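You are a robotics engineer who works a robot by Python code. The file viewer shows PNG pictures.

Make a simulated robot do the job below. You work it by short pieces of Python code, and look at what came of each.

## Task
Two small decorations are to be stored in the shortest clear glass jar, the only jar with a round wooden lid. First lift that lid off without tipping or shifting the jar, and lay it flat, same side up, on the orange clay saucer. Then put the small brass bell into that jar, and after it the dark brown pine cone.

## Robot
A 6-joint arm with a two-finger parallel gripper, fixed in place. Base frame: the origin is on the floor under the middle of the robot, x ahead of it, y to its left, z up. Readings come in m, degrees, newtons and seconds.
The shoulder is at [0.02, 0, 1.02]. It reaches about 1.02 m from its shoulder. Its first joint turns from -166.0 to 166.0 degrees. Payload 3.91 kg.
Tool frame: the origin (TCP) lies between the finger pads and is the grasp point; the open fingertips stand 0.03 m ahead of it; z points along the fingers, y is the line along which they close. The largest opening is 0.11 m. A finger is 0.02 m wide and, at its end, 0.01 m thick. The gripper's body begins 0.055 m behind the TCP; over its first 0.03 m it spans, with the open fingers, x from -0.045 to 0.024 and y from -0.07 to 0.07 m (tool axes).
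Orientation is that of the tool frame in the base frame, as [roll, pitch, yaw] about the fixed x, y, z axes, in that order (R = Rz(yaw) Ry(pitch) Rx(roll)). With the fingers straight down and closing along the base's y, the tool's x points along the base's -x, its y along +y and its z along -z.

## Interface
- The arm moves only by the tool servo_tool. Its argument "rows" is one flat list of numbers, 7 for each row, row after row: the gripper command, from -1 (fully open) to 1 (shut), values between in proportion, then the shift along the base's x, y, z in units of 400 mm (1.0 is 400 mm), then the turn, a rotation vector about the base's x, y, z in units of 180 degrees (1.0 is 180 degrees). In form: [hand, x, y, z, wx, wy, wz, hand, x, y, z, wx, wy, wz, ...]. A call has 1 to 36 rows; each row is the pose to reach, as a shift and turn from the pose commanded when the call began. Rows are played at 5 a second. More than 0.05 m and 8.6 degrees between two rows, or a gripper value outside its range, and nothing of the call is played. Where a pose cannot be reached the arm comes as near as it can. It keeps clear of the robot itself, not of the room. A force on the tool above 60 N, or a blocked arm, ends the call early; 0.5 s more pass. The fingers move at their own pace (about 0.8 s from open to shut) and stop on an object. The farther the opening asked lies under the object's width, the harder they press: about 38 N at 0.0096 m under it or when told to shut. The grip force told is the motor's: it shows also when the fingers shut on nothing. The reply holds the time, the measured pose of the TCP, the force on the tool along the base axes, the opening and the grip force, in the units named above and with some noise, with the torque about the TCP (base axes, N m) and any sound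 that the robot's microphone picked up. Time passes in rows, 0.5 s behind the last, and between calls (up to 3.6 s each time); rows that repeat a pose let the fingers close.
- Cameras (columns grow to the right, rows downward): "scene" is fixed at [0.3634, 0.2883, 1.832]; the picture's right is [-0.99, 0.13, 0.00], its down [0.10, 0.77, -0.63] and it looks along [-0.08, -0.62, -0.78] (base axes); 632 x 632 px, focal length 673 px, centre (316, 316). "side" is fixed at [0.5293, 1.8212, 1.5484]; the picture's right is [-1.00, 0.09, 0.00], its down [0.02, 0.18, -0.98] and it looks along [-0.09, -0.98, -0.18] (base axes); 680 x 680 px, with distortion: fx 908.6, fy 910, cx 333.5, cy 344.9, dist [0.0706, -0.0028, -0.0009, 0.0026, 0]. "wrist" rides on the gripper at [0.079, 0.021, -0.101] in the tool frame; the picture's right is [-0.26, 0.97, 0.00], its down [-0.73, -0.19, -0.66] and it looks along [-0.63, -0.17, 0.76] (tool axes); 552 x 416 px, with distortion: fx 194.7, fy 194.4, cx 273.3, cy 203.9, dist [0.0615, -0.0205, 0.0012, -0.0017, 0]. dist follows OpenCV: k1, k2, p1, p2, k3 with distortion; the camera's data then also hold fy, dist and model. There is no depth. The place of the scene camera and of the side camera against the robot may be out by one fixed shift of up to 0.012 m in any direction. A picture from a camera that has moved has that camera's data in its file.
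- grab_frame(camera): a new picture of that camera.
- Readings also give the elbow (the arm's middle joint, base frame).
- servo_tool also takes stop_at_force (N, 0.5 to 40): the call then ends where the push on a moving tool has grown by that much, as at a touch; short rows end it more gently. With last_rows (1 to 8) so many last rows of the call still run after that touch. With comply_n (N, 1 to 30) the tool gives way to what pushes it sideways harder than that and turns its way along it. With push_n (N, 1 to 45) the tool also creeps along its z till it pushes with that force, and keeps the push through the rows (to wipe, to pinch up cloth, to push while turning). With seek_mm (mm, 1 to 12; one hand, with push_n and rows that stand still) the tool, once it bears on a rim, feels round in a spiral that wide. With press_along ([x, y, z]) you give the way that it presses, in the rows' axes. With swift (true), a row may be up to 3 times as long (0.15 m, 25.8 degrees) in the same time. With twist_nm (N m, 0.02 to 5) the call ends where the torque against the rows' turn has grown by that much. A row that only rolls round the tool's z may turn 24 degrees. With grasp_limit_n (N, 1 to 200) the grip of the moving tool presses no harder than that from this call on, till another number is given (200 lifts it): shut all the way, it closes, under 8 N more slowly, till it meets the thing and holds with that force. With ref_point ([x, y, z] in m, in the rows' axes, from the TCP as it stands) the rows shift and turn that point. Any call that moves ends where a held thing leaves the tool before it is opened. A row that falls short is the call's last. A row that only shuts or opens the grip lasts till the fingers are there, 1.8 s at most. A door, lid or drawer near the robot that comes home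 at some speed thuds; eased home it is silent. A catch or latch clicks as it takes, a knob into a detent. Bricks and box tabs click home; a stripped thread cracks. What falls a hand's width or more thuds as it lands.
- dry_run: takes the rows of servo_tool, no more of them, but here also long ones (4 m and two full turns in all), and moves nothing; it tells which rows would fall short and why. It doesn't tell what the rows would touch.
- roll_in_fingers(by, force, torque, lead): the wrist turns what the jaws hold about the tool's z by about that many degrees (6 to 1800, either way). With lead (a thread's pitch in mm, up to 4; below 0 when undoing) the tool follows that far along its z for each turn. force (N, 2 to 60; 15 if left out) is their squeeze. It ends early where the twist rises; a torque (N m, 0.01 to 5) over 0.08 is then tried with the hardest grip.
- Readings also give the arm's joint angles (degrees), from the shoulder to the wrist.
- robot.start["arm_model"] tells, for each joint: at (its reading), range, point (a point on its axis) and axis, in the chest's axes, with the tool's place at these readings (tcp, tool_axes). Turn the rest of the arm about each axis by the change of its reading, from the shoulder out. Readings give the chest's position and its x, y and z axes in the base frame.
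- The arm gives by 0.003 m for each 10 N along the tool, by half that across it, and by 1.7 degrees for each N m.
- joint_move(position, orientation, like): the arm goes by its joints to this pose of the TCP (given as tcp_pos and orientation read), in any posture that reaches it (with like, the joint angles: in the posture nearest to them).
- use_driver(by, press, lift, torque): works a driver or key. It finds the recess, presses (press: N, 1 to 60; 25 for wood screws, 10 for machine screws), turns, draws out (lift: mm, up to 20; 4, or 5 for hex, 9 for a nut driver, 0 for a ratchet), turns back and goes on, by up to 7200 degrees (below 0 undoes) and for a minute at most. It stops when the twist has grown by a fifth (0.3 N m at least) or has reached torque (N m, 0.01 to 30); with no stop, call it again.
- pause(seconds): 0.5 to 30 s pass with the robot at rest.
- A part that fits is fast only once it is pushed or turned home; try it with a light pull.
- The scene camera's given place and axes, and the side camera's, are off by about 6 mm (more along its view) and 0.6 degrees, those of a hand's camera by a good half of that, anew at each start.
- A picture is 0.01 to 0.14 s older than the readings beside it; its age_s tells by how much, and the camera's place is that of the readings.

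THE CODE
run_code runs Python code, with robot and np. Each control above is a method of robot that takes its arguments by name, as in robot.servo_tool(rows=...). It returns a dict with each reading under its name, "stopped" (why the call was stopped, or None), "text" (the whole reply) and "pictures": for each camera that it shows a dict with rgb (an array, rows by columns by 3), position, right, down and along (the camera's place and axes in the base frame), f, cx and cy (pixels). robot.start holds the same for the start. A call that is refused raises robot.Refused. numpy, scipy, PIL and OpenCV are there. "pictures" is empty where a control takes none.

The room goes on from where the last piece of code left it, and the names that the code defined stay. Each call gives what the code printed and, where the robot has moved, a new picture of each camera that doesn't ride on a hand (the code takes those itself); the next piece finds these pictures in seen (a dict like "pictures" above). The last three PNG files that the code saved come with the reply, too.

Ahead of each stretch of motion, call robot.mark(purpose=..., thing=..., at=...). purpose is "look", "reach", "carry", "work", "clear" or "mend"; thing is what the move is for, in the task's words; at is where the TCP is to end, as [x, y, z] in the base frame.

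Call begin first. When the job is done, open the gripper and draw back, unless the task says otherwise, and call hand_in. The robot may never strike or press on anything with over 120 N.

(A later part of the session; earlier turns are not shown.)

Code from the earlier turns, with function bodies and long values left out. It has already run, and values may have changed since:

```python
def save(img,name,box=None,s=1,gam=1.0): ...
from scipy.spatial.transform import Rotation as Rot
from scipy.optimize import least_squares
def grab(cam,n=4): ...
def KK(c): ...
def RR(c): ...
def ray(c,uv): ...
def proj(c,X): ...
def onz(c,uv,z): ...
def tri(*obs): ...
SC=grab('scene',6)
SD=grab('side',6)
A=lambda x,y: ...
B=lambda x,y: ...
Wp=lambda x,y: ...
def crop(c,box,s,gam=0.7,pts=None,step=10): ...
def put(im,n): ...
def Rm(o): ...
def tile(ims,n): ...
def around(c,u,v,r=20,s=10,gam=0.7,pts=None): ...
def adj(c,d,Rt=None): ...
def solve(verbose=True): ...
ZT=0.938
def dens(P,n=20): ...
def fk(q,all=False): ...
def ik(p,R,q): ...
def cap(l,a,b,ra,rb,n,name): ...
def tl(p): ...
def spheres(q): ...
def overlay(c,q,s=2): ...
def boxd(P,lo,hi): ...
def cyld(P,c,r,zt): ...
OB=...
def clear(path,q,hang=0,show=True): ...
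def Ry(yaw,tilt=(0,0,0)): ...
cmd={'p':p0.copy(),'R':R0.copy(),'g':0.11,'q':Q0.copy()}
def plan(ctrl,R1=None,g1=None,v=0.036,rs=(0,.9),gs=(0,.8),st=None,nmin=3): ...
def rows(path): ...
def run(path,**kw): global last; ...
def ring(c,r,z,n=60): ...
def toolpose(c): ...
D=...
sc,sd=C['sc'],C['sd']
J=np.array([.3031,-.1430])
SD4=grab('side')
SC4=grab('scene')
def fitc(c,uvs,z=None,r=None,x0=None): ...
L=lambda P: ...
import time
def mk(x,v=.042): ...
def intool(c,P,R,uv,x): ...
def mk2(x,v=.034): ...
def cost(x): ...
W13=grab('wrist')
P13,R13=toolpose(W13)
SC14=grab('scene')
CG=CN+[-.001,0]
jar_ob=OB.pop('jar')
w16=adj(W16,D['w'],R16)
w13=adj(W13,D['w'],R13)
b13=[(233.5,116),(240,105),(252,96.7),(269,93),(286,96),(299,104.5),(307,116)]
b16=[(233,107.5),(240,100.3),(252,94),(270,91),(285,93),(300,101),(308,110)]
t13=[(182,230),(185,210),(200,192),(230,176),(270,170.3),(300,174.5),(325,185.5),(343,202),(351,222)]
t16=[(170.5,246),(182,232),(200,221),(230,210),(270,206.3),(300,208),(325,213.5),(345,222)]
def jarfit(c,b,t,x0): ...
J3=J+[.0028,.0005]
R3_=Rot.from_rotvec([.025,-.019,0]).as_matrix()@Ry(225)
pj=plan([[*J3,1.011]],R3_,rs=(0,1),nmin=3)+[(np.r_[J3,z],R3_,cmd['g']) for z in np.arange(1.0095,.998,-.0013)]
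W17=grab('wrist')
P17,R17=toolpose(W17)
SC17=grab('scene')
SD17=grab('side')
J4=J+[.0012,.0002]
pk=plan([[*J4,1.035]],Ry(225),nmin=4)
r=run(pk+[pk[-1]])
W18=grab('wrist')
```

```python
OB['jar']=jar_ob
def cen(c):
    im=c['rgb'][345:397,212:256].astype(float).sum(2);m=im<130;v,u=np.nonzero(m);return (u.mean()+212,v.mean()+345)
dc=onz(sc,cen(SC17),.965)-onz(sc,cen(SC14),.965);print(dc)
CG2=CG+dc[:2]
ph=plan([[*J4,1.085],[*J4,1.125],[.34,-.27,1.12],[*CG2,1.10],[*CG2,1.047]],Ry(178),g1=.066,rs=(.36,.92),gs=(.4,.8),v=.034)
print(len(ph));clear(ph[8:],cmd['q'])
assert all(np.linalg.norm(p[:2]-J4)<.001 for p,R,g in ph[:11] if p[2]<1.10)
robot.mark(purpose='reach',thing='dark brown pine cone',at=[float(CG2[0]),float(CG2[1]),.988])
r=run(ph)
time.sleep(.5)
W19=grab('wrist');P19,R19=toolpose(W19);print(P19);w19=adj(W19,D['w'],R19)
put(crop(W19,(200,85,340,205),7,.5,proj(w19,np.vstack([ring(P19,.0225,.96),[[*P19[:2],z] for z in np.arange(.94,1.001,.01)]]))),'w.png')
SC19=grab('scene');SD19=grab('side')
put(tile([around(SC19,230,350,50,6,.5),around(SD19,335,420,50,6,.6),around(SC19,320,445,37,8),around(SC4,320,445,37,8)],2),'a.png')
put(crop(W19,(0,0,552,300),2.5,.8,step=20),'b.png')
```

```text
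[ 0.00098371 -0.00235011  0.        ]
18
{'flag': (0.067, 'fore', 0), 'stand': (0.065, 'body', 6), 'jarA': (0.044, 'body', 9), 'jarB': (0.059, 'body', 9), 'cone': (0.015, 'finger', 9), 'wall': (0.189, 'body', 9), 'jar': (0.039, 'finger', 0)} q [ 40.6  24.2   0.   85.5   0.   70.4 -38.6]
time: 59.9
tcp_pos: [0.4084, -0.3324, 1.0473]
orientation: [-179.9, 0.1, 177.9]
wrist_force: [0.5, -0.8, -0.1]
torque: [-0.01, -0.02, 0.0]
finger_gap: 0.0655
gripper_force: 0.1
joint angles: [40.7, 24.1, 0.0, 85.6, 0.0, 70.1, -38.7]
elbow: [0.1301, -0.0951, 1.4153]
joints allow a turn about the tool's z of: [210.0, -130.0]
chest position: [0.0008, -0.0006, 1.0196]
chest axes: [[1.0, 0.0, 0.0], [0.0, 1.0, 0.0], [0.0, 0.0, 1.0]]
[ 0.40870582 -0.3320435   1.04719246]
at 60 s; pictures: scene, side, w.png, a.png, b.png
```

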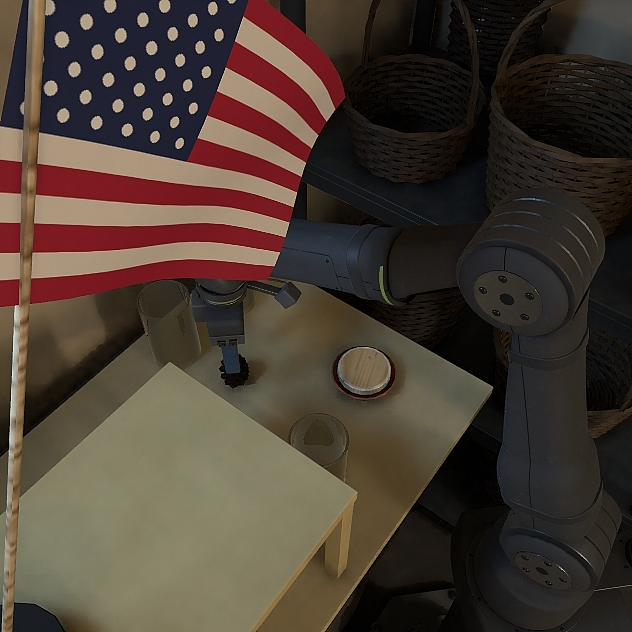

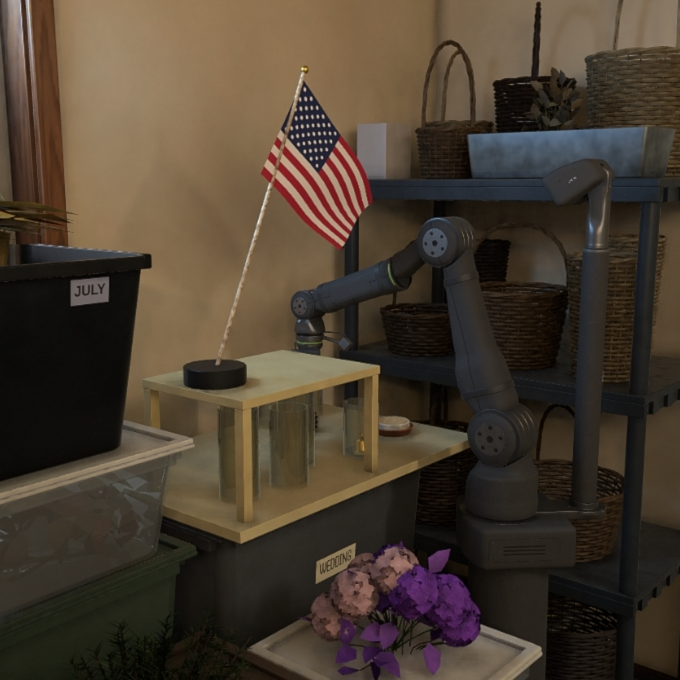

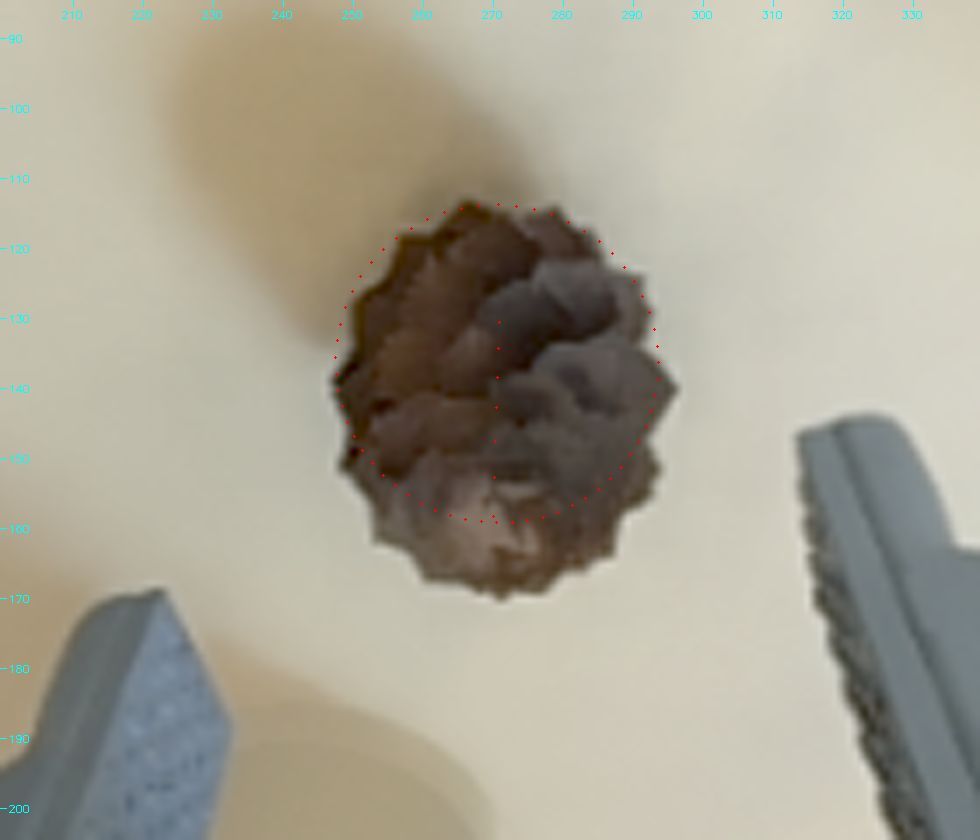

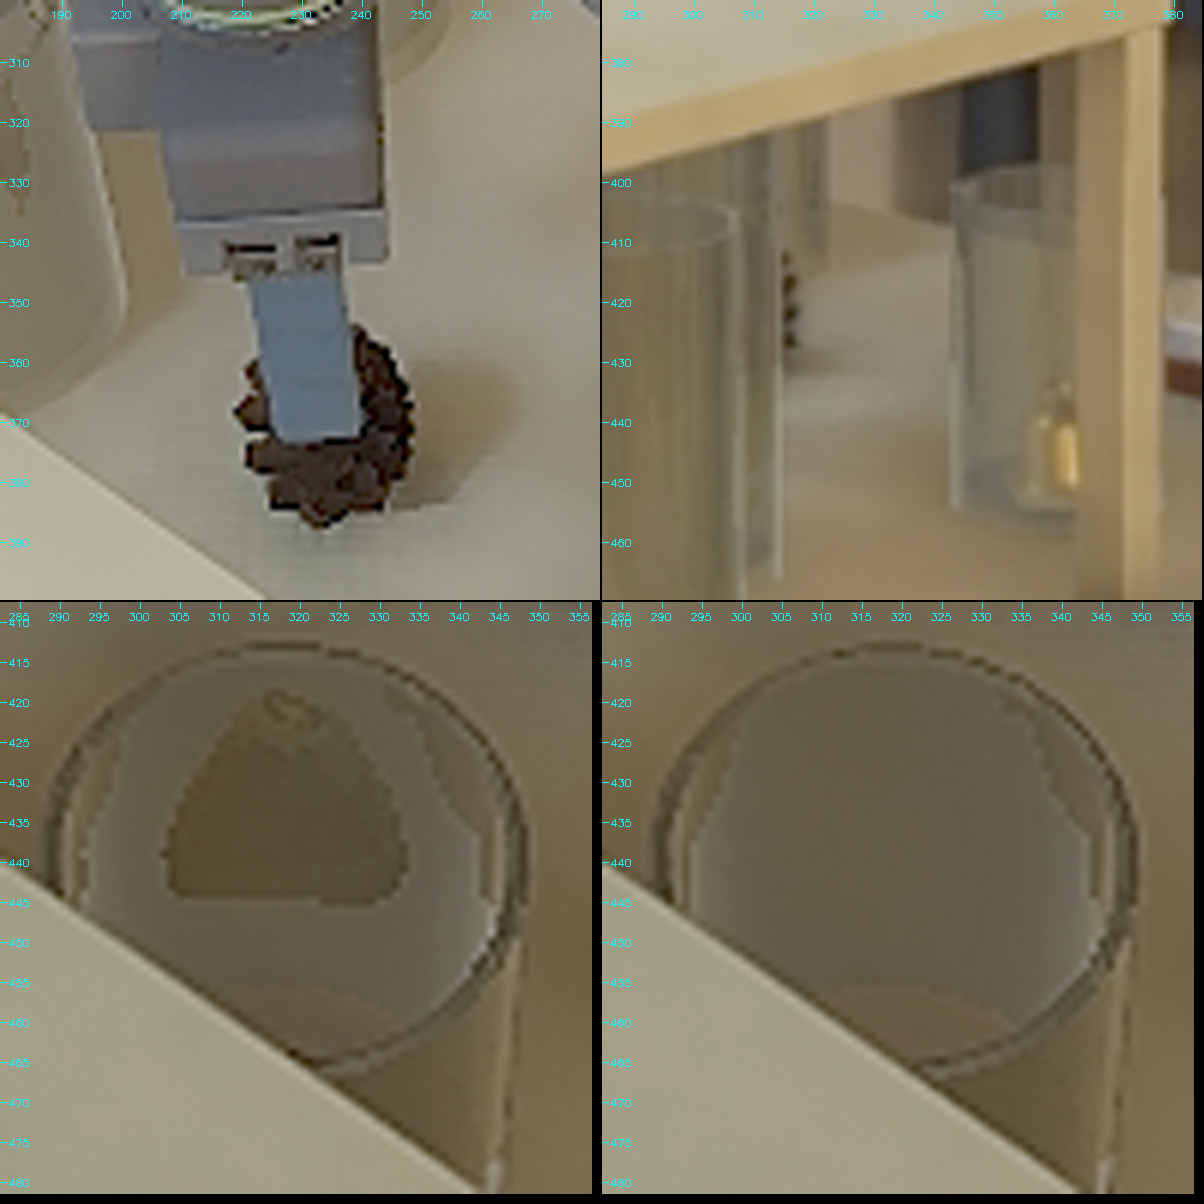

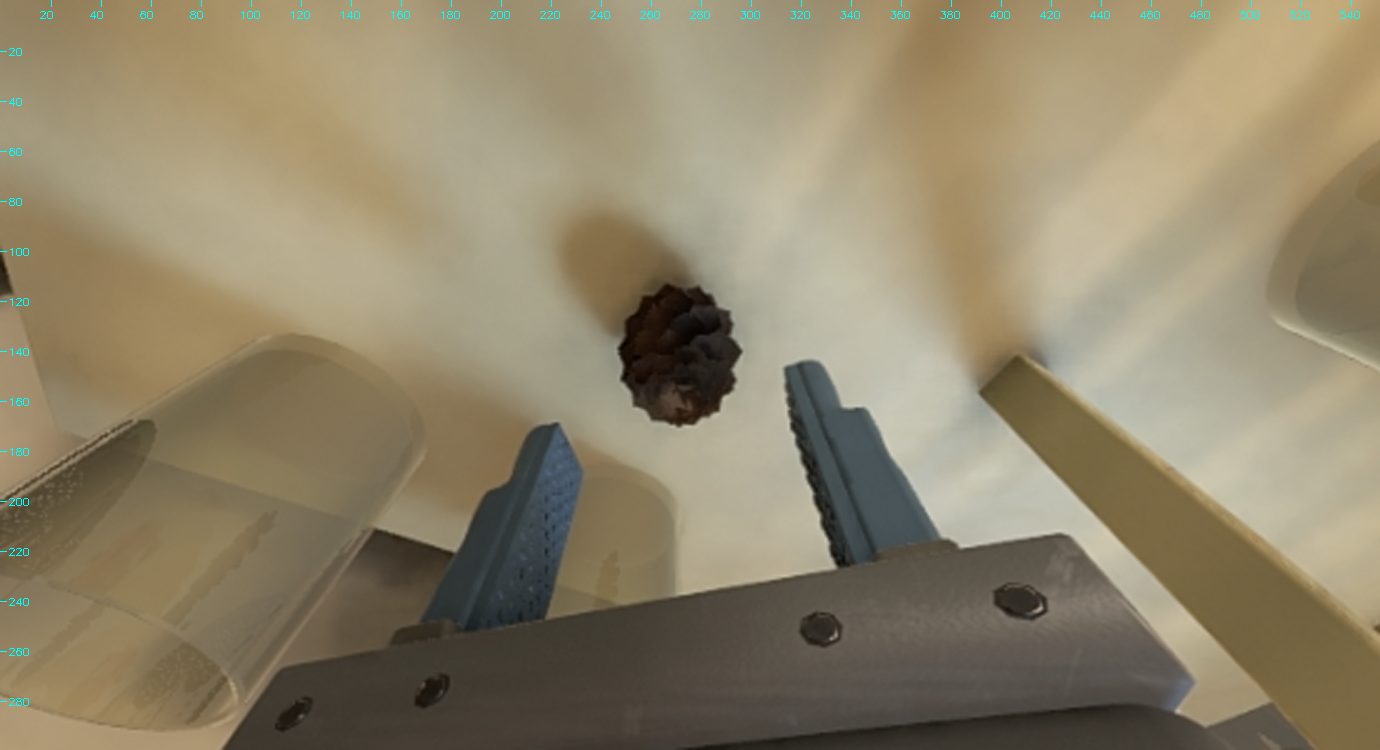

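```python
CG3=CG2+[.0003,.0006]
pl=plan([[*CG3,.995]],g1=.058,nmin=5);clear(pl,cmd['q'])
r=run(pl)
W20=grab('wrist',1)
m=W20['rgb'][110:215,238:303].astype(float).sum(2)<110;v,u=np.nonzero(m);print(m.sum(),u.mean()+238,v.mean()+110)
ok=m.sum()>1200 and abs(u.mean()+238-270)<7 and abs(v.mean()+110-168)<12
if ok: r=run([(cmd['p'],cmd['R'],0.028)],grasp_limit_n=7)
time.sleep(.3)
W21=grab('wrist')
put(tile([crop(W20,(200,100,340,230),5,.5),crop(W21,(200,100,340,230),5,.5)],2),'w.png')
```

```text
{'flag': (0.087, 'fore', 0), 'stand': (0.064, 'body', 3), 'jarA': (0.028, 'body', 3), 'jarB': (0.052, 'body', 2), 'cone': (-0.006, 'finger', 3), 'wall': (0.189, 'body', 4), 'jar': (0.105, 'body', 4)} q [ 40.6  27.4   0.   89.2   0.   63.4 -38.6]
time: 61.2
tcp_pos: [0.4081, -0.3341, 0.9948]
orientation: [-179.9, 0.0, 177.9]
wrist_force: [0.1, 0.0, 1.0]
torque: [0.05, 0.0, -0.04]
finger_gap: 0.0595
gripper_force: 0.1
joint angles: [40.7, 27.5, 0.0, 89.3, -0.1, 63.2, -38.6]
elbow: [0.1471, -0.1104, 1.4075]
joints allow a turn about the tool's z of: [210.0, -130.0]
chest position: [0.0008, -0.0006, 1.0196]
chest axes: [[1.0, 0.0, 0.0], [0.0, 1.0, 0.0], [0.0, 0.0, 1.0]]
3166 269.93967150979154 170.4390397978522
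time: 63.0
tcp_pos: [0.4081, -0.3341, 0.995]
orientation: [-179.9, 0.1, 177.9]
wrist_force: [-0.5, -0.7, 0.8]
mean force: [0.09, 0.1, 0.34]
torque: [0.01, -0.01, 0.01]
finger_gap: 0.0382
gripper_force: 9.6
joint angles: [40.7, 27.4, 0.0, 89.3, -0.1, 63.2, -38.7]
elbow: [0.1471, -0.1104, 1.4075]
joints allow a turn about the tool's z of: [210.0, -130.0]
chest position: [0.0008, -0.0006, 1.0196]
chest axes: [[1.0, 0.0, 0.0], [0.0, 1.0, 0.0], [0.0, 0.0, 1.0]]
at 63 s; pictures: scene, side, w.png
```

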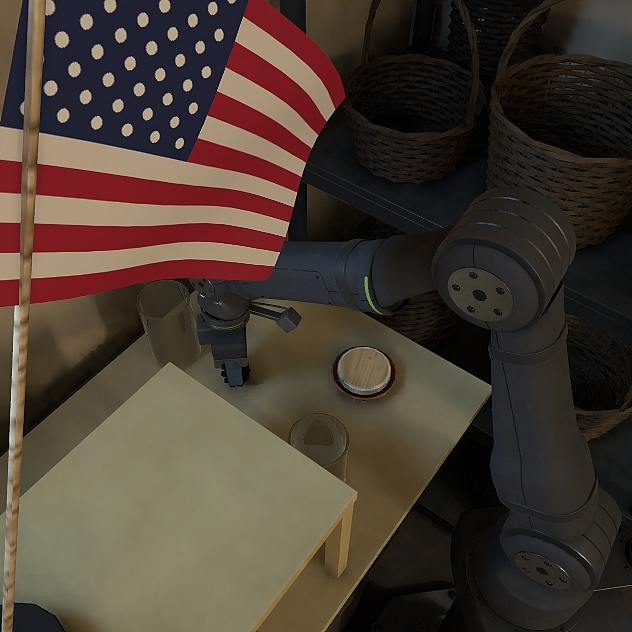

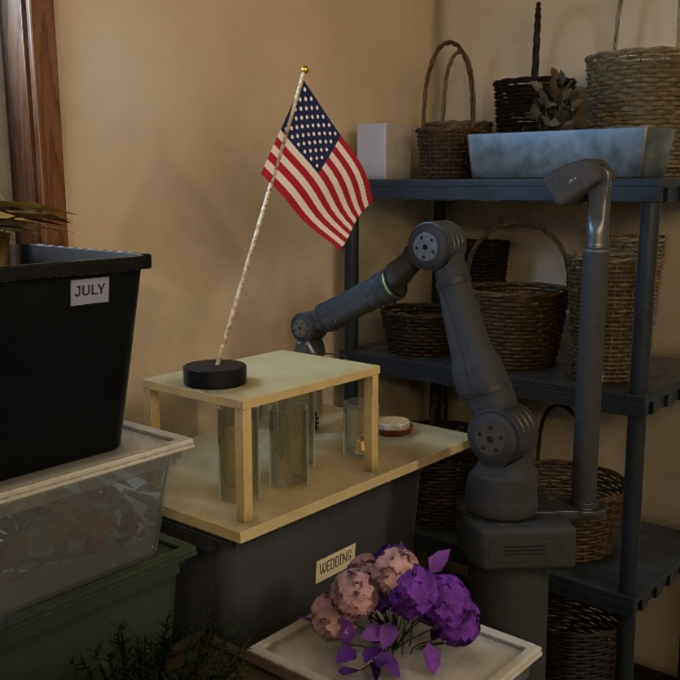

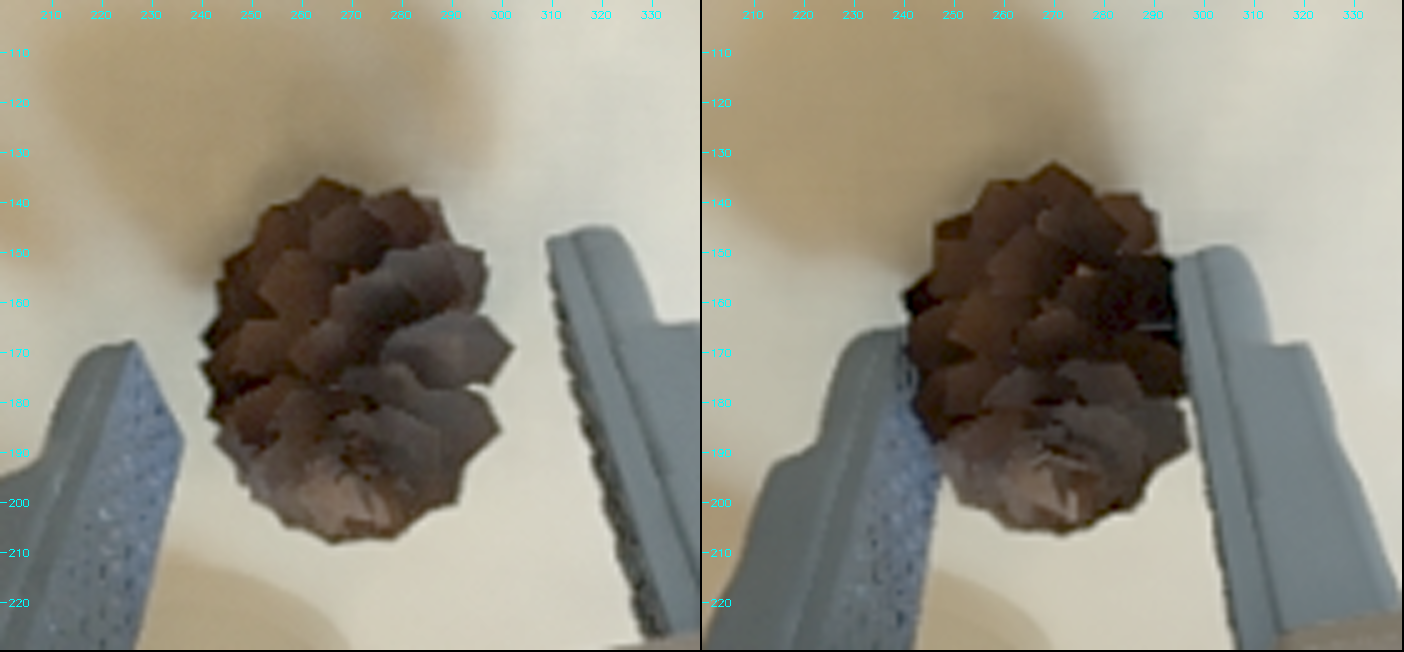

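```python
robot.mark(purpose='carry',thing='dark brown pine cone',at=[.304,-.143,1.067])
J5=J+[.0006,0]
pm=plan([[*CG3,1.09],[.35,-.27,1.135],[*J5,1.131]],Ry(225),rs=(.3,.8),v=.032)
print(len(pm));b,_=clear(pm,cmd['q'],hang=.055)
assert min(b[k][0] for k in('flag','stand','jarA'))>.022 and b['jar'][0]>.01
r=run(pm)
time.sleep(.5)
W22=grab('wrist');P22,R22=toolpose(W22);print(P22);w22=adj(W22,D['w'],R22)
put(crop(W22,(200,60,340,215),7,.8,proj(w22,np.vstack([ring(P22,.04,1.06)]))),'w.png')
SC22=grab('scene');SD22=grab('side')
put(tile([around(SC22,320,435,40,7,.6),around(SD22,362,410,40,7,.6)],2),'a.png')
```

```text
20
{'flag': (0.03, 'wrist', 17), 'stand': (0.039, 'box', 19), 'jarA': (0.028, 'body', 0), 'jarB': (0.052, 'body', 0), 'cone': (-0.02, 'held', 0), 'wall': (0.189, 'body', 0), 'jar': (0.014, 'held', 16)} q [ 26.7  -5.7   0.  105.6   0.   80.1 -71.7]
time: 67.4
tcp_pos: [0.3024, -0.1426, 1.131]
orientation: [-179.8, 0.1, -135.0]
wrist_force: [0.0, 1.0, 0.2]
torque: [-0.01, -0.01, 0.02]
finger_gap: 0.0379
gripper_force: 8.9
joint angles: [26.8, -5.9, 0.0, 105.8, 0.0, 79.9, -71.8]
elbow: [-0.0441, 0.0323, 1.4364]
joints allow a turn about the tool's z of: [240.0, -100.0]
chest position: [0.0008, -0.0006, 1.0196]
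chest axes: [[1.0, 0.0, 0.0], [0.0, 1.0, 0.0], [0.0, 0.0, 1.0]]
[ 0.30373815 -0.14142287  1.13290613]
at 67 s; pictures: scene, side, w.png, a.png
```

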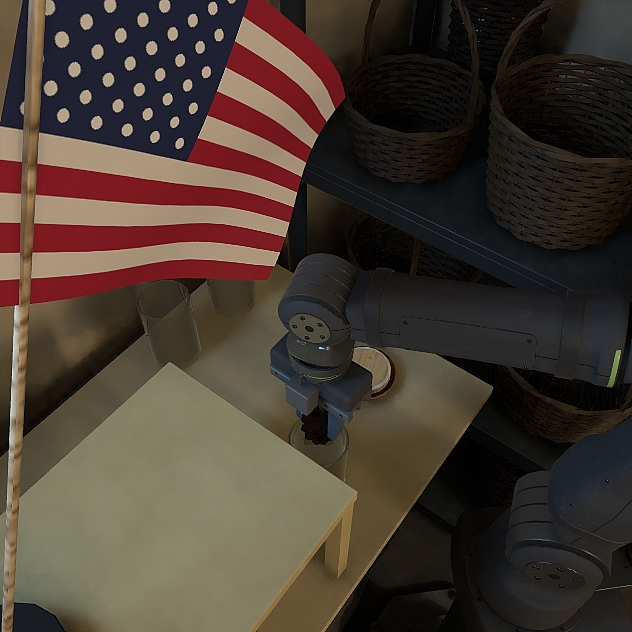

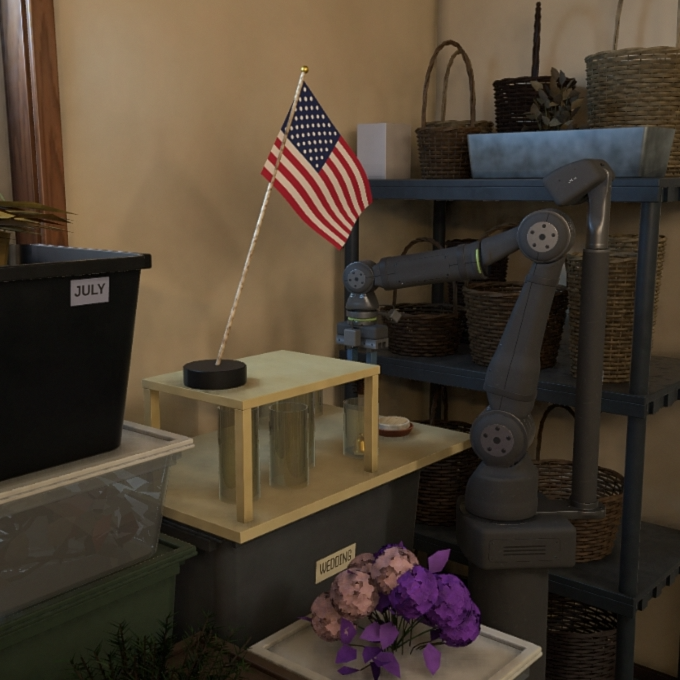

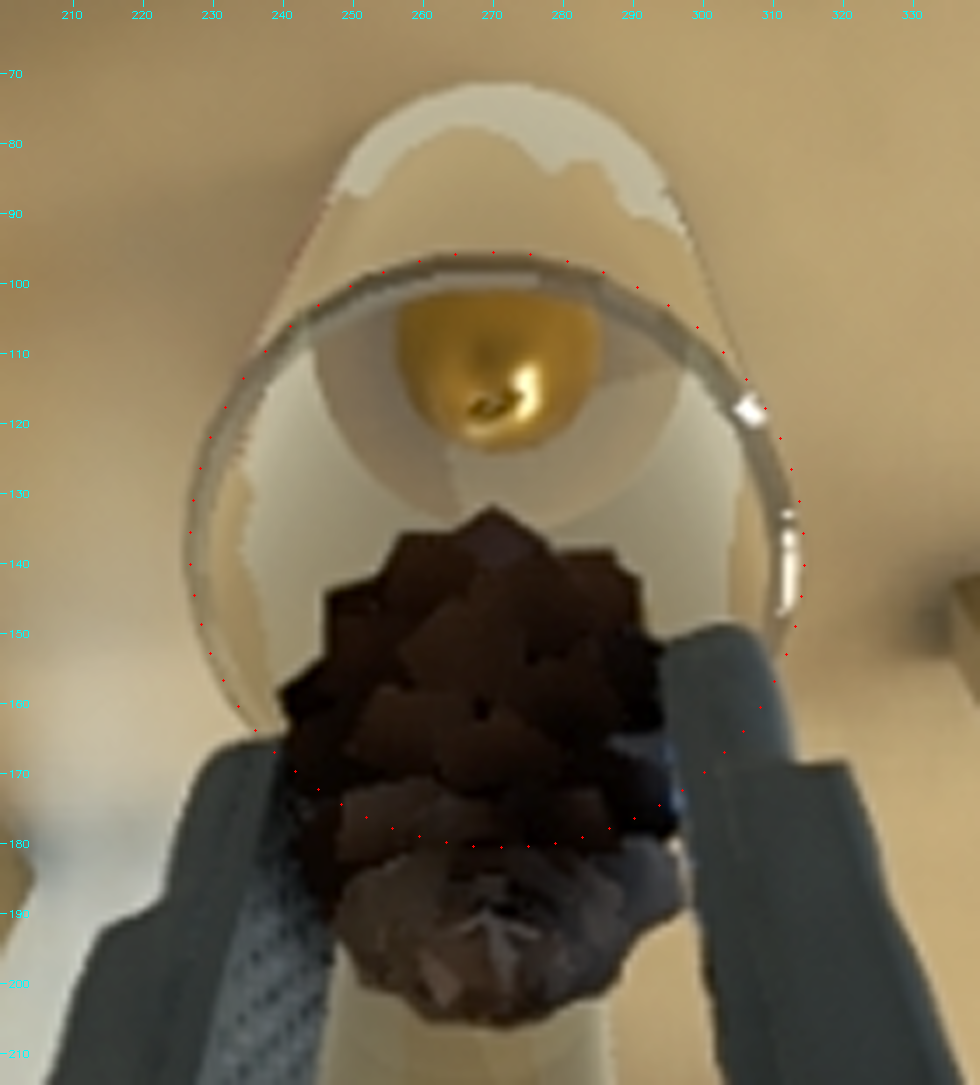

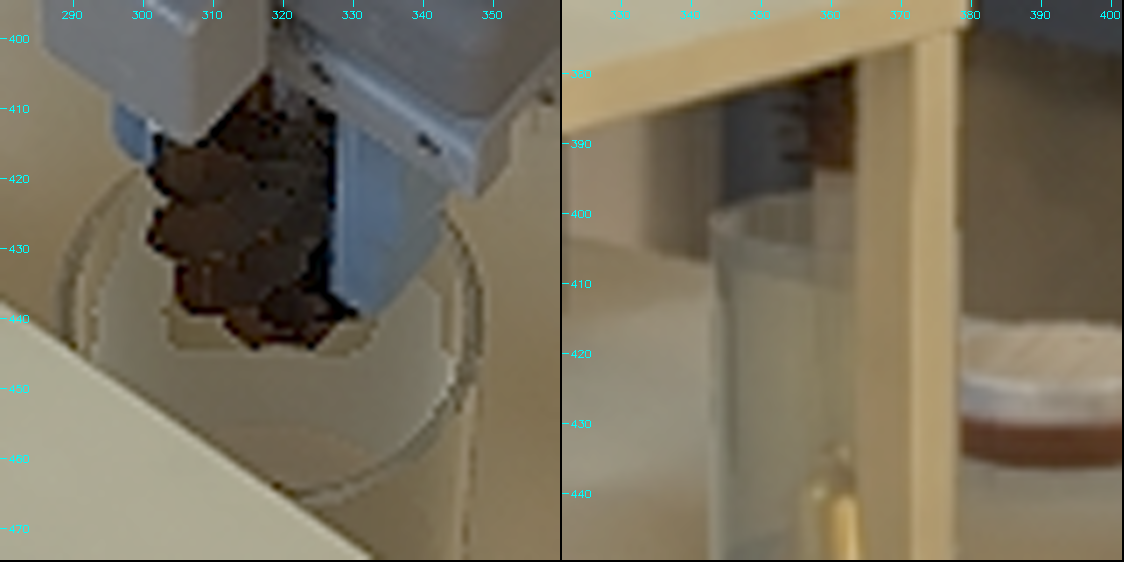

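```python
J6=J5+[.0007,-.0005]
pn=[(np.r_[J6,z],cmd['R'],cmd['g']) for z in list(np.linspace(1.127,1.072,13))+[1.069,1.067,1.067]]
r=run(pn,stop_at_force=3.5)
time.sleep(.3)
W23=grab('wrist');P23,R23=toolpose(W23);print(P23)
put(crop(W23,(170,70,370,250),5,.7),'w.png')
put(tile([around(grab('scene'),320,440,40,7,.6),around(grab('side'),362,420,40,7,.6)],2),'a.png')
```

```text
time: 70.9
tcp_pos: [0.304, -0.1436, 1.0669]
orientation: [-179.9, 0.1, -135.0]
wrist_force: [-0.3, -0.5, -1.2]
torque: [-0.01, -0.03, 0.0]
finger_gap: 0.0379
gripper_force: 9.2
joint angles: [26.9, -2.4, 0.0, 112.6, 0.0, 69.7, -71.8]
elbow: [-0.0235, 0.0198, 1.437]
joints allow a turn about the tool's z of: [240.0, -100.0]
chest position: [0.0008, -0.0006, 1.0196]
chest axes: [[1.0, 0.0, 0.0], [0.0, 1.0, 0.0], [0.0, 0.0, 1.0]]
[ 0.30414865 -0.14250473  1.0687797 ]
at 71 s; pictures: scene, side, w.png, a.png
```

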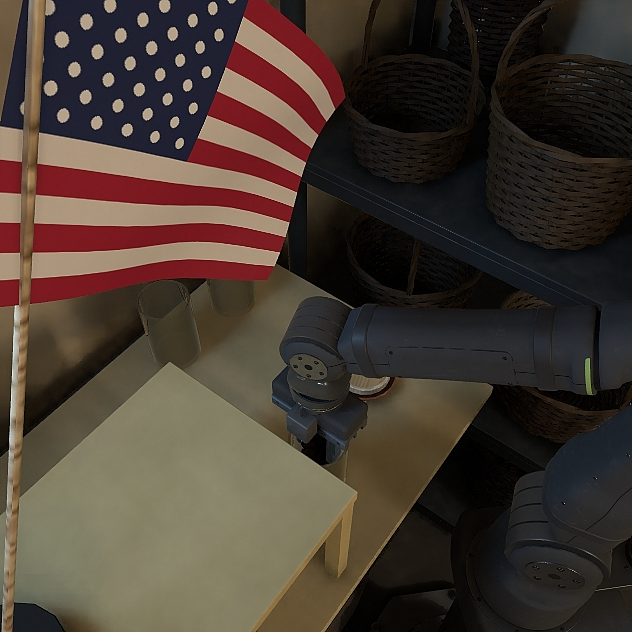

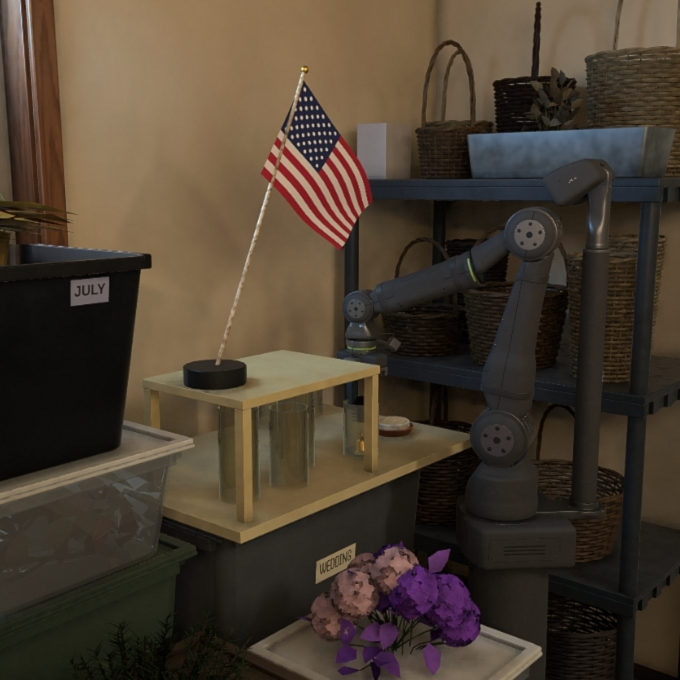

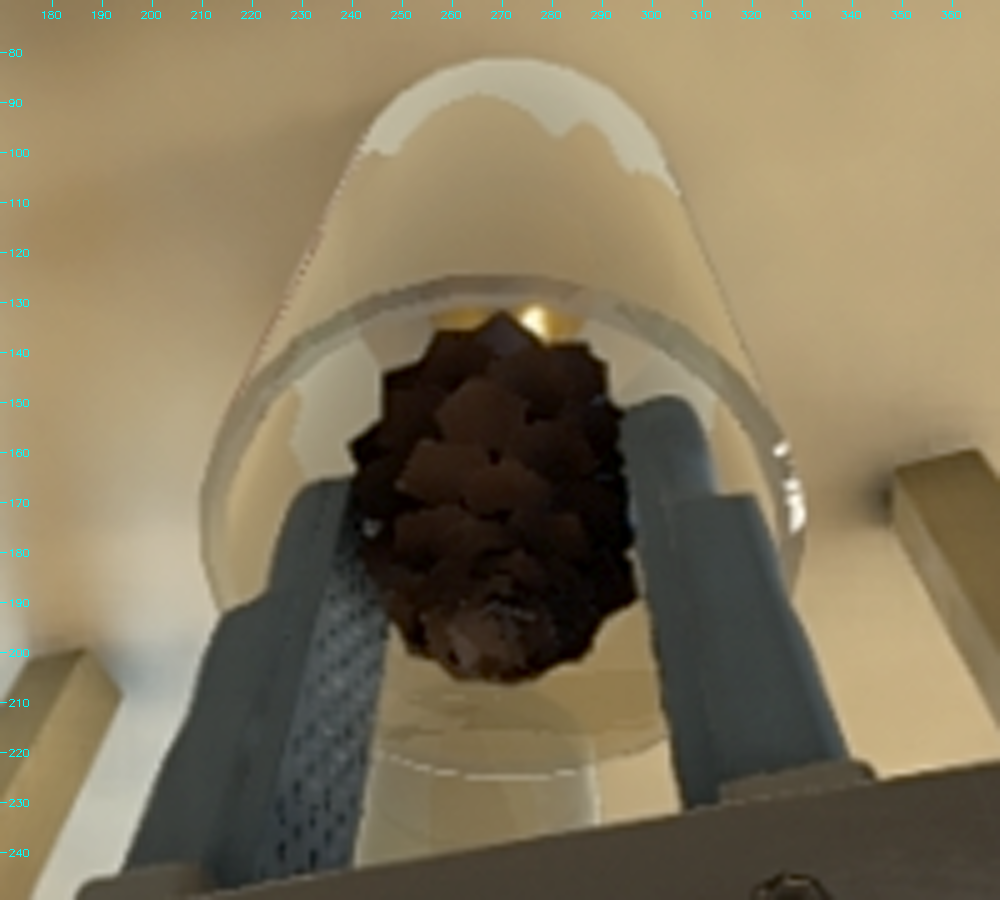

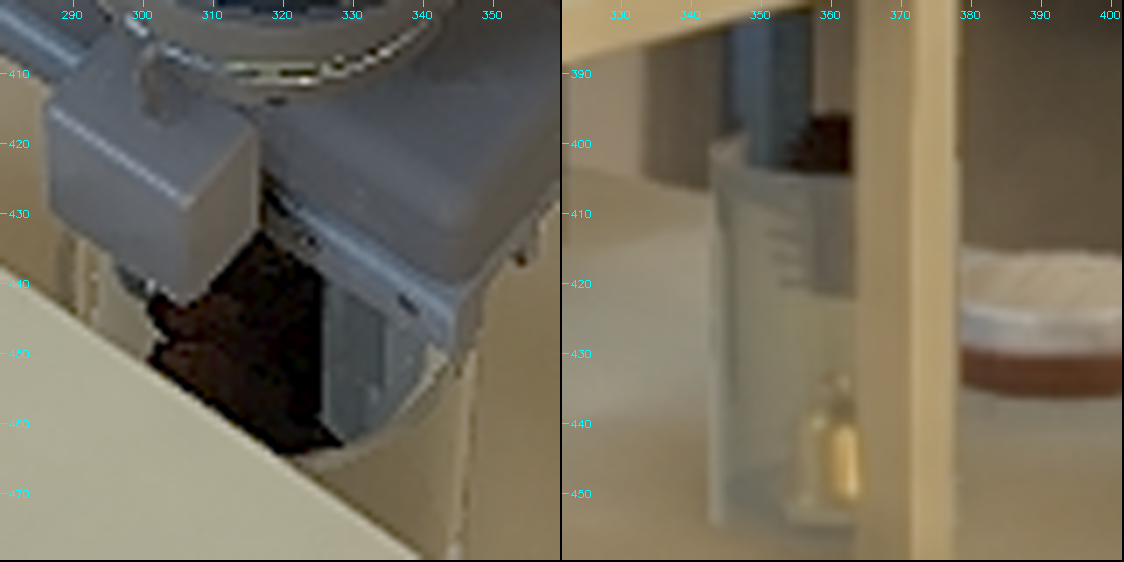

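```python
robot.mark(purpose='clear',thing='dark brown pine cone',at=[.215,-.245,1.18])
r=run([(cmd['p'],cmd['R'],.042)])
time.sleep(.5)
W24=grab('wrist')
put(crop(W24,(170,70,370,250),5,.7),'w.png')
put(tile([around(grab('scene'),320,440,40,7,.6),around(grab('side'),362,420,40,7,.6)],2),'a.png')
```

```text
time: 71.7
tcp_pos: [0.304, -0.1436, 1.0668]
orientation: [-179.9, 0.1, -135.0]
wrist_force: [0.4, 0.4, 0.0]
mean force: [-0.03, 0.1, -0.22]
torque: [-0.04, 0.0, -0.04]
finger_gap: 0.0421
gripper_force: 0.1
joint angles: [26.9, -2.4, 0.0, 112.6, 0.0, 69.6, -71.8]
elbow: [-0.0235, 0.0198, 1.437]
joints allow a turn about the tool's z of: [240.0, -100.0]
chest position: [0.0008, -0.0006, 1.0196]
chest axes: [[1.0, 0.0, 0.0], [0.0, 1.0, 0.0], [0.0, 0.0, 1.0]]
at 72 s; pictures: scene, side, w.png, a.png
```

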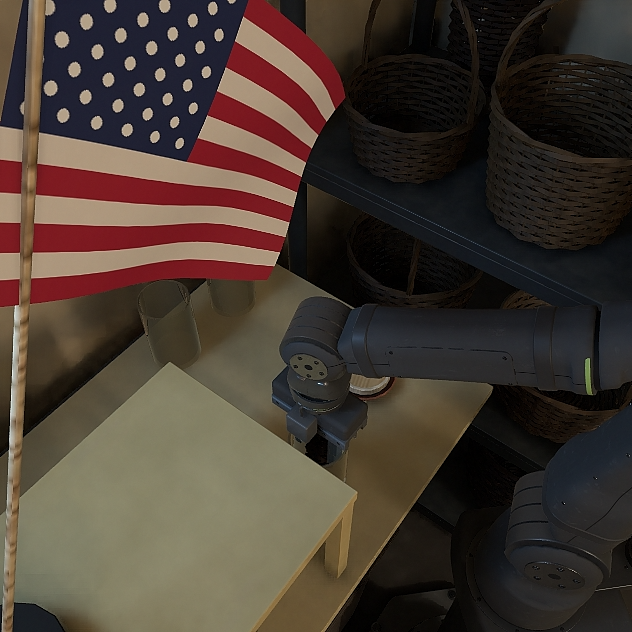

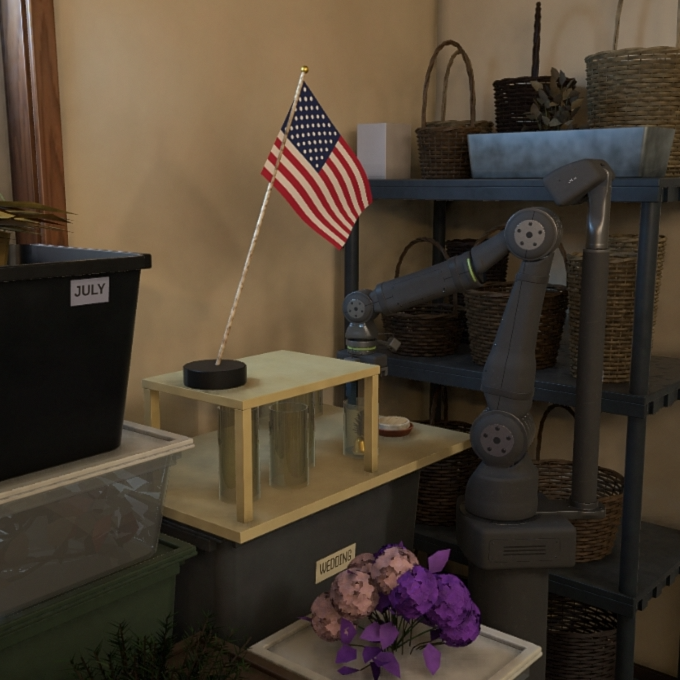

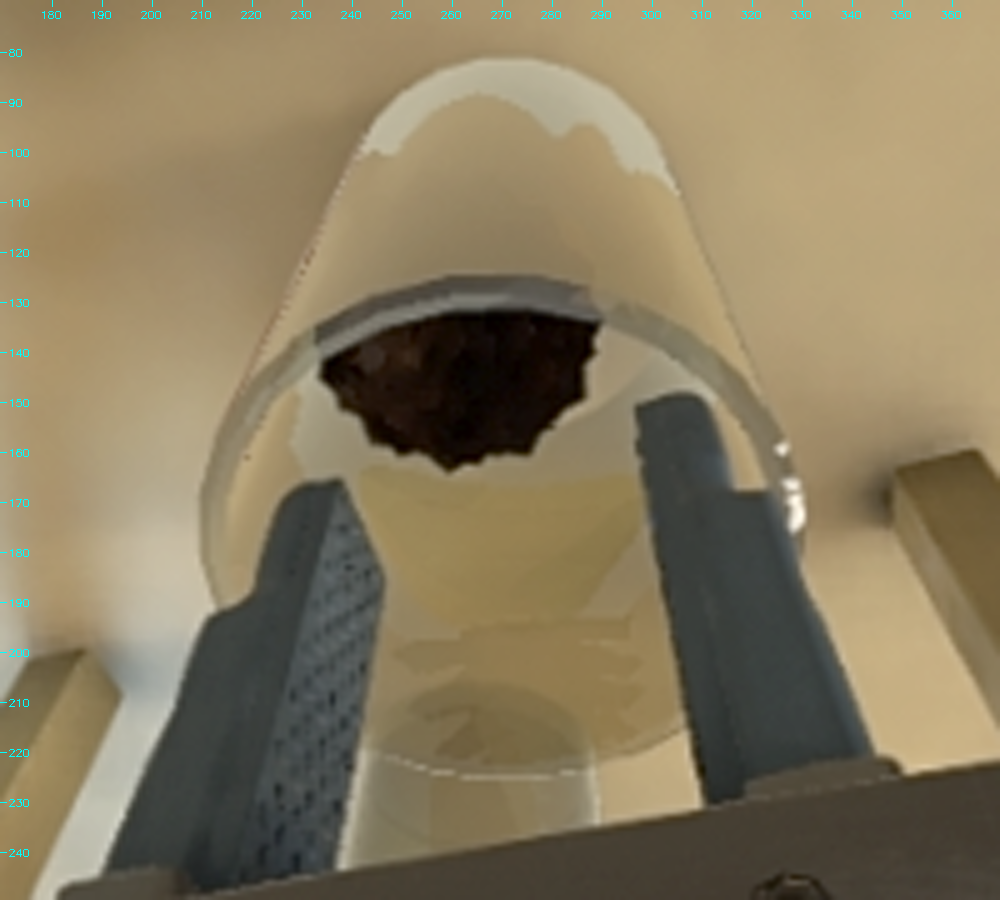

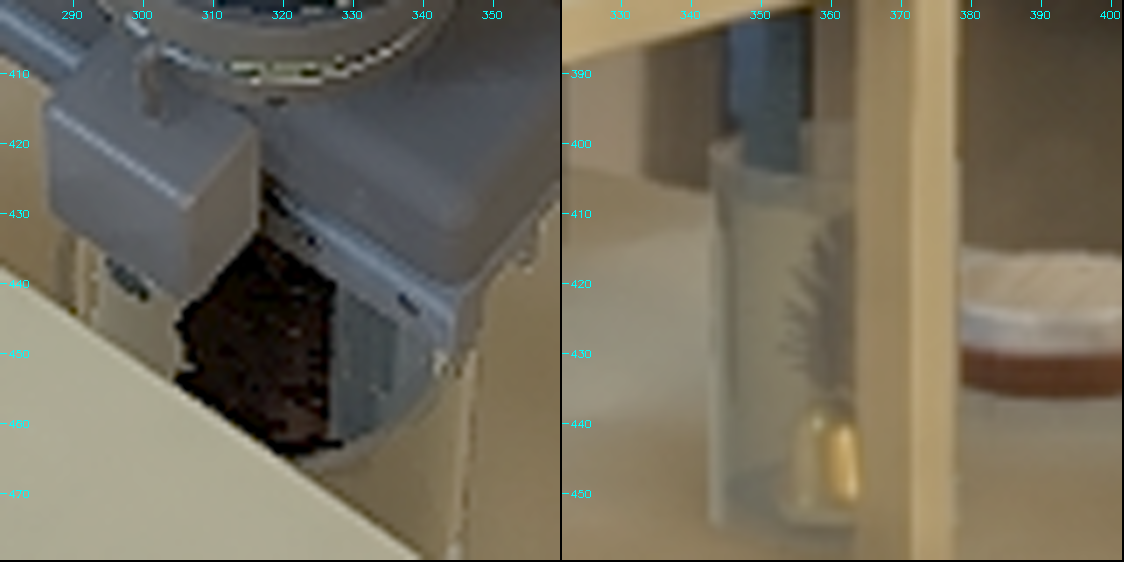

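```python
r=run(plan([[*J6,1.11]],nmin=5))
W25=grab('wrist')
put(crop(W25,(170,60,370,240),5,.7),'w.png')
put(tile([around(grab('scene'),320,440,40,7,.6),around(grab('side'),362,420,40,7,.6)],2),'a.png')
```

```text
time: 73.2
tcp_pos: [0.3019, -0.1444, 1.1101]
orientation: [-179.8, 0.1, -135.0]
wrist_force: [0.6, 0.1, -0.1]
torque: [0.01, -0.03, -0.02]
finger_gap: 0.0421
gripper_force: 0.1
joint angles: [26.9, -4.8, 0.0, 108.1, 0.0, 76.6, -71.8]
elbow: [-0.0397, 0.0276, 1.4346]
joints allow a turn about the tool's z of: [240.0, -100.0]
chest position: [0.0008, -0.0006, 1.0196]
chest axes: [[1.0, 0.0, 0.0], [0.0, 1.0, 0.0], [0.0, 0.0, 1.0]]
at 73 s; pictures: scene, side, w.png, a.png
```

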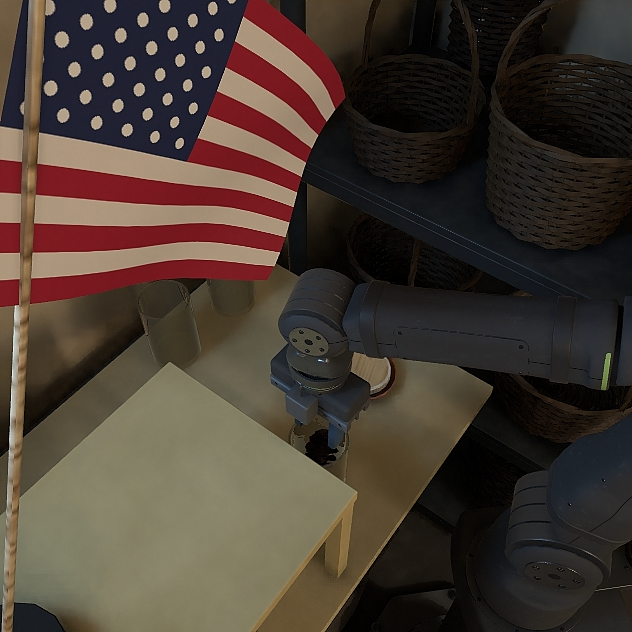

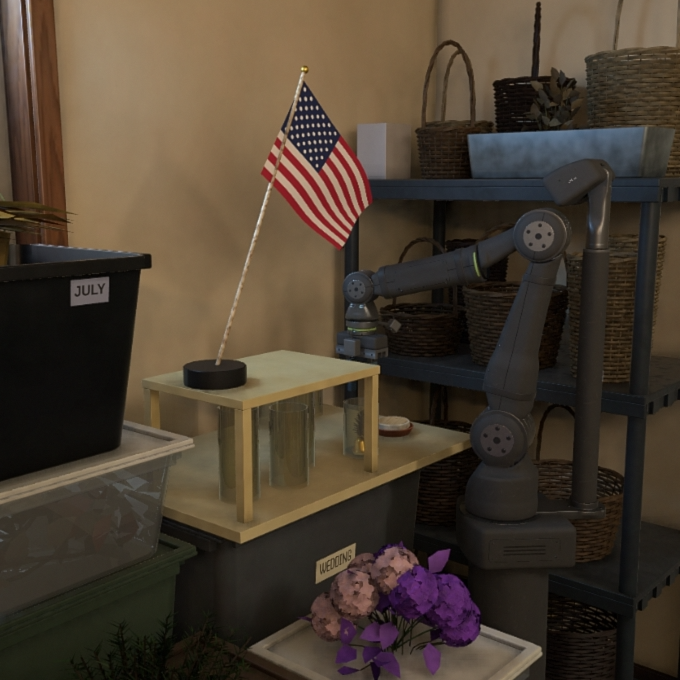

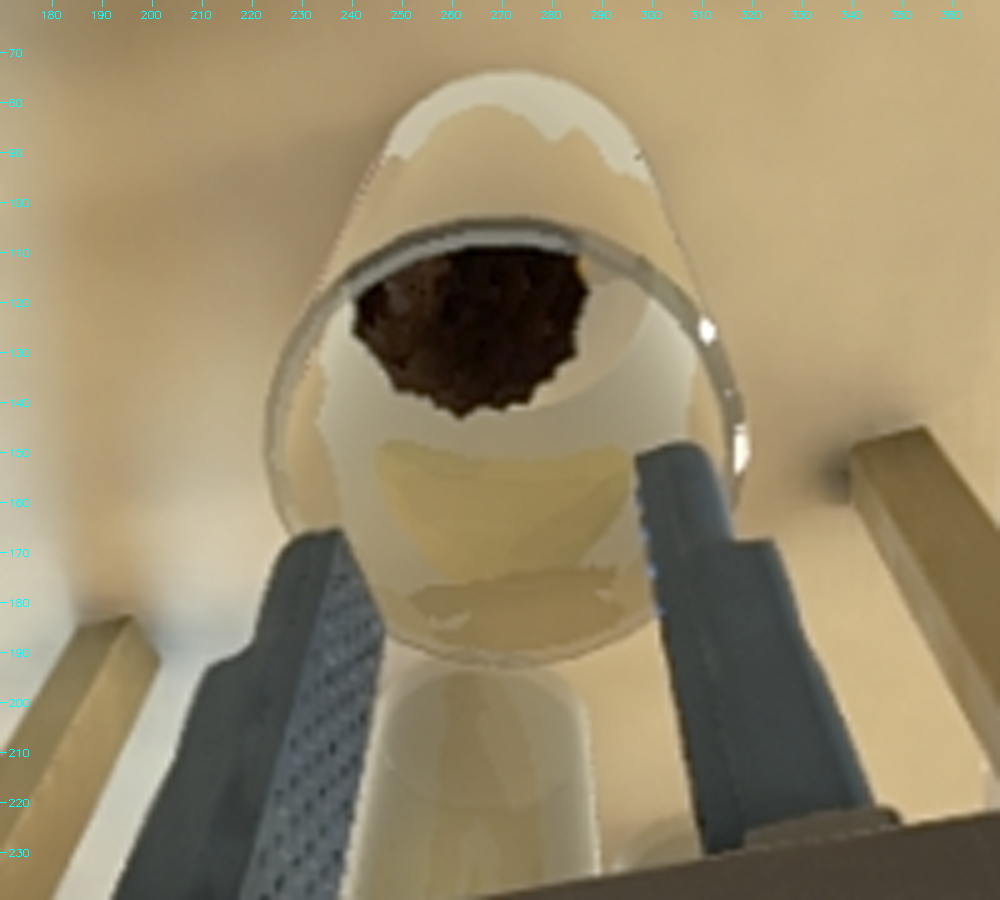

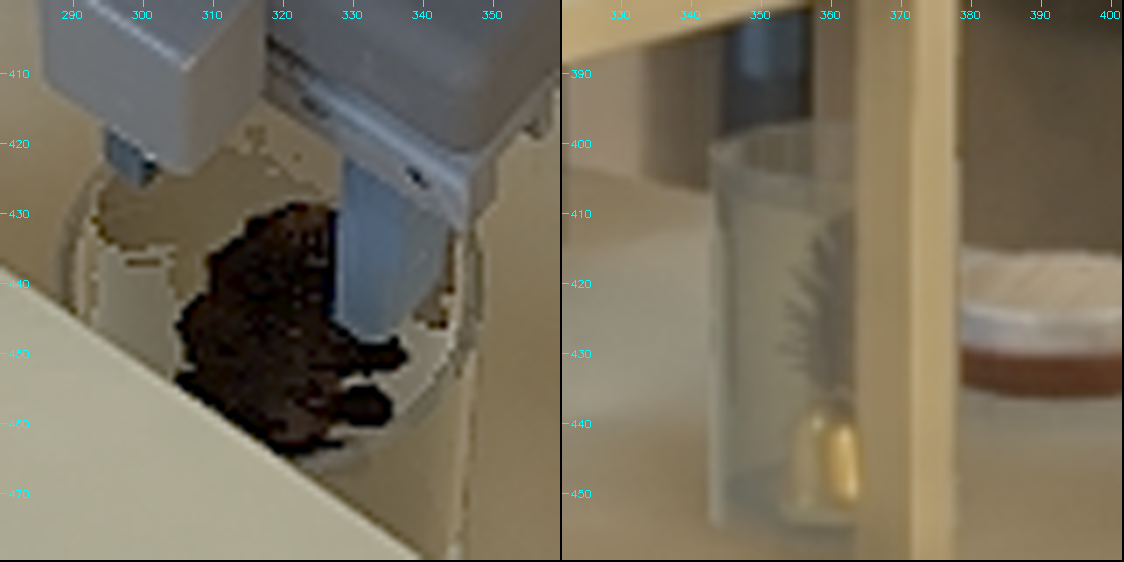

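```python
robot.mark(purpose='clear',thing='shortest clear glass jar',at=[.17,-.265,1.19])
po=plan([[.235,-.215,1.13],[.17,-.265,1.19]],g1=.11,gs=(.2,.9));b,_=clear(po,cmd['q'])
assert b['flag'][0]>.03
r=run(po)
time.sleep(.5)
SCf=grab('scene');SDf=grab('side');Wf=grab('wrist')
df=lambda a,b:np.clip(np.abs(a['rgb'].astype(int)-b['rgb'])*4,0,255).astype(np.uint8)
put(tile([df(SCf,SC),df(SDf,SD)],2),'b.png')
put(tile([around(SCf,340,410,70,4,.6),around(SDf,375,425,40,7,.6)],2),'a.png')
put(crop(Wf,(0,0,552,300),2.5,.8,step=20),'w.png')
```

```text
{'flag': (0.049, 'wrist', 0), 'stand': (0.033, 'box', 0), 'jarA': (0.233, 'body', 0), 'jarB': (0.228, 'finger', 6), 'cone': (0.172, 'finger', 2), 'wall': (0.387, 'body', 1), 'jar': (0.018, 'finger', 0)} q [  60.5   -9.     0.    99.7    0.    89.4 -105.5]
time: 75.4
tcp_pos: [0.1687, -0.265, 1.1897]
orientation: [180.0, -0.2, -135.0]
wrist_force: [-0.4, -0.4, -0.4]
torque: [0.03, 0.0, 0.0]
finger_gap: 0.1082
gripper_force: 0.1
joint angles: [60.5, -9.1, 0.0, 99.8, -0.1, 89.3, -105.5]
elbow: [-0.0272, 0.083, 1.4271]
joints allow a turn about the tool's z of: [270.0, -60.0]
chest position: [0.0008, -0.0006, 1.0196]
chest axes: [[1.0, 0.0, 0.0], [0.0, 1.0, 0.0], [0.0, 0.0, 1.0]]
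at 75 s; pictures: scene, side, b.png, a.png, w.png
```

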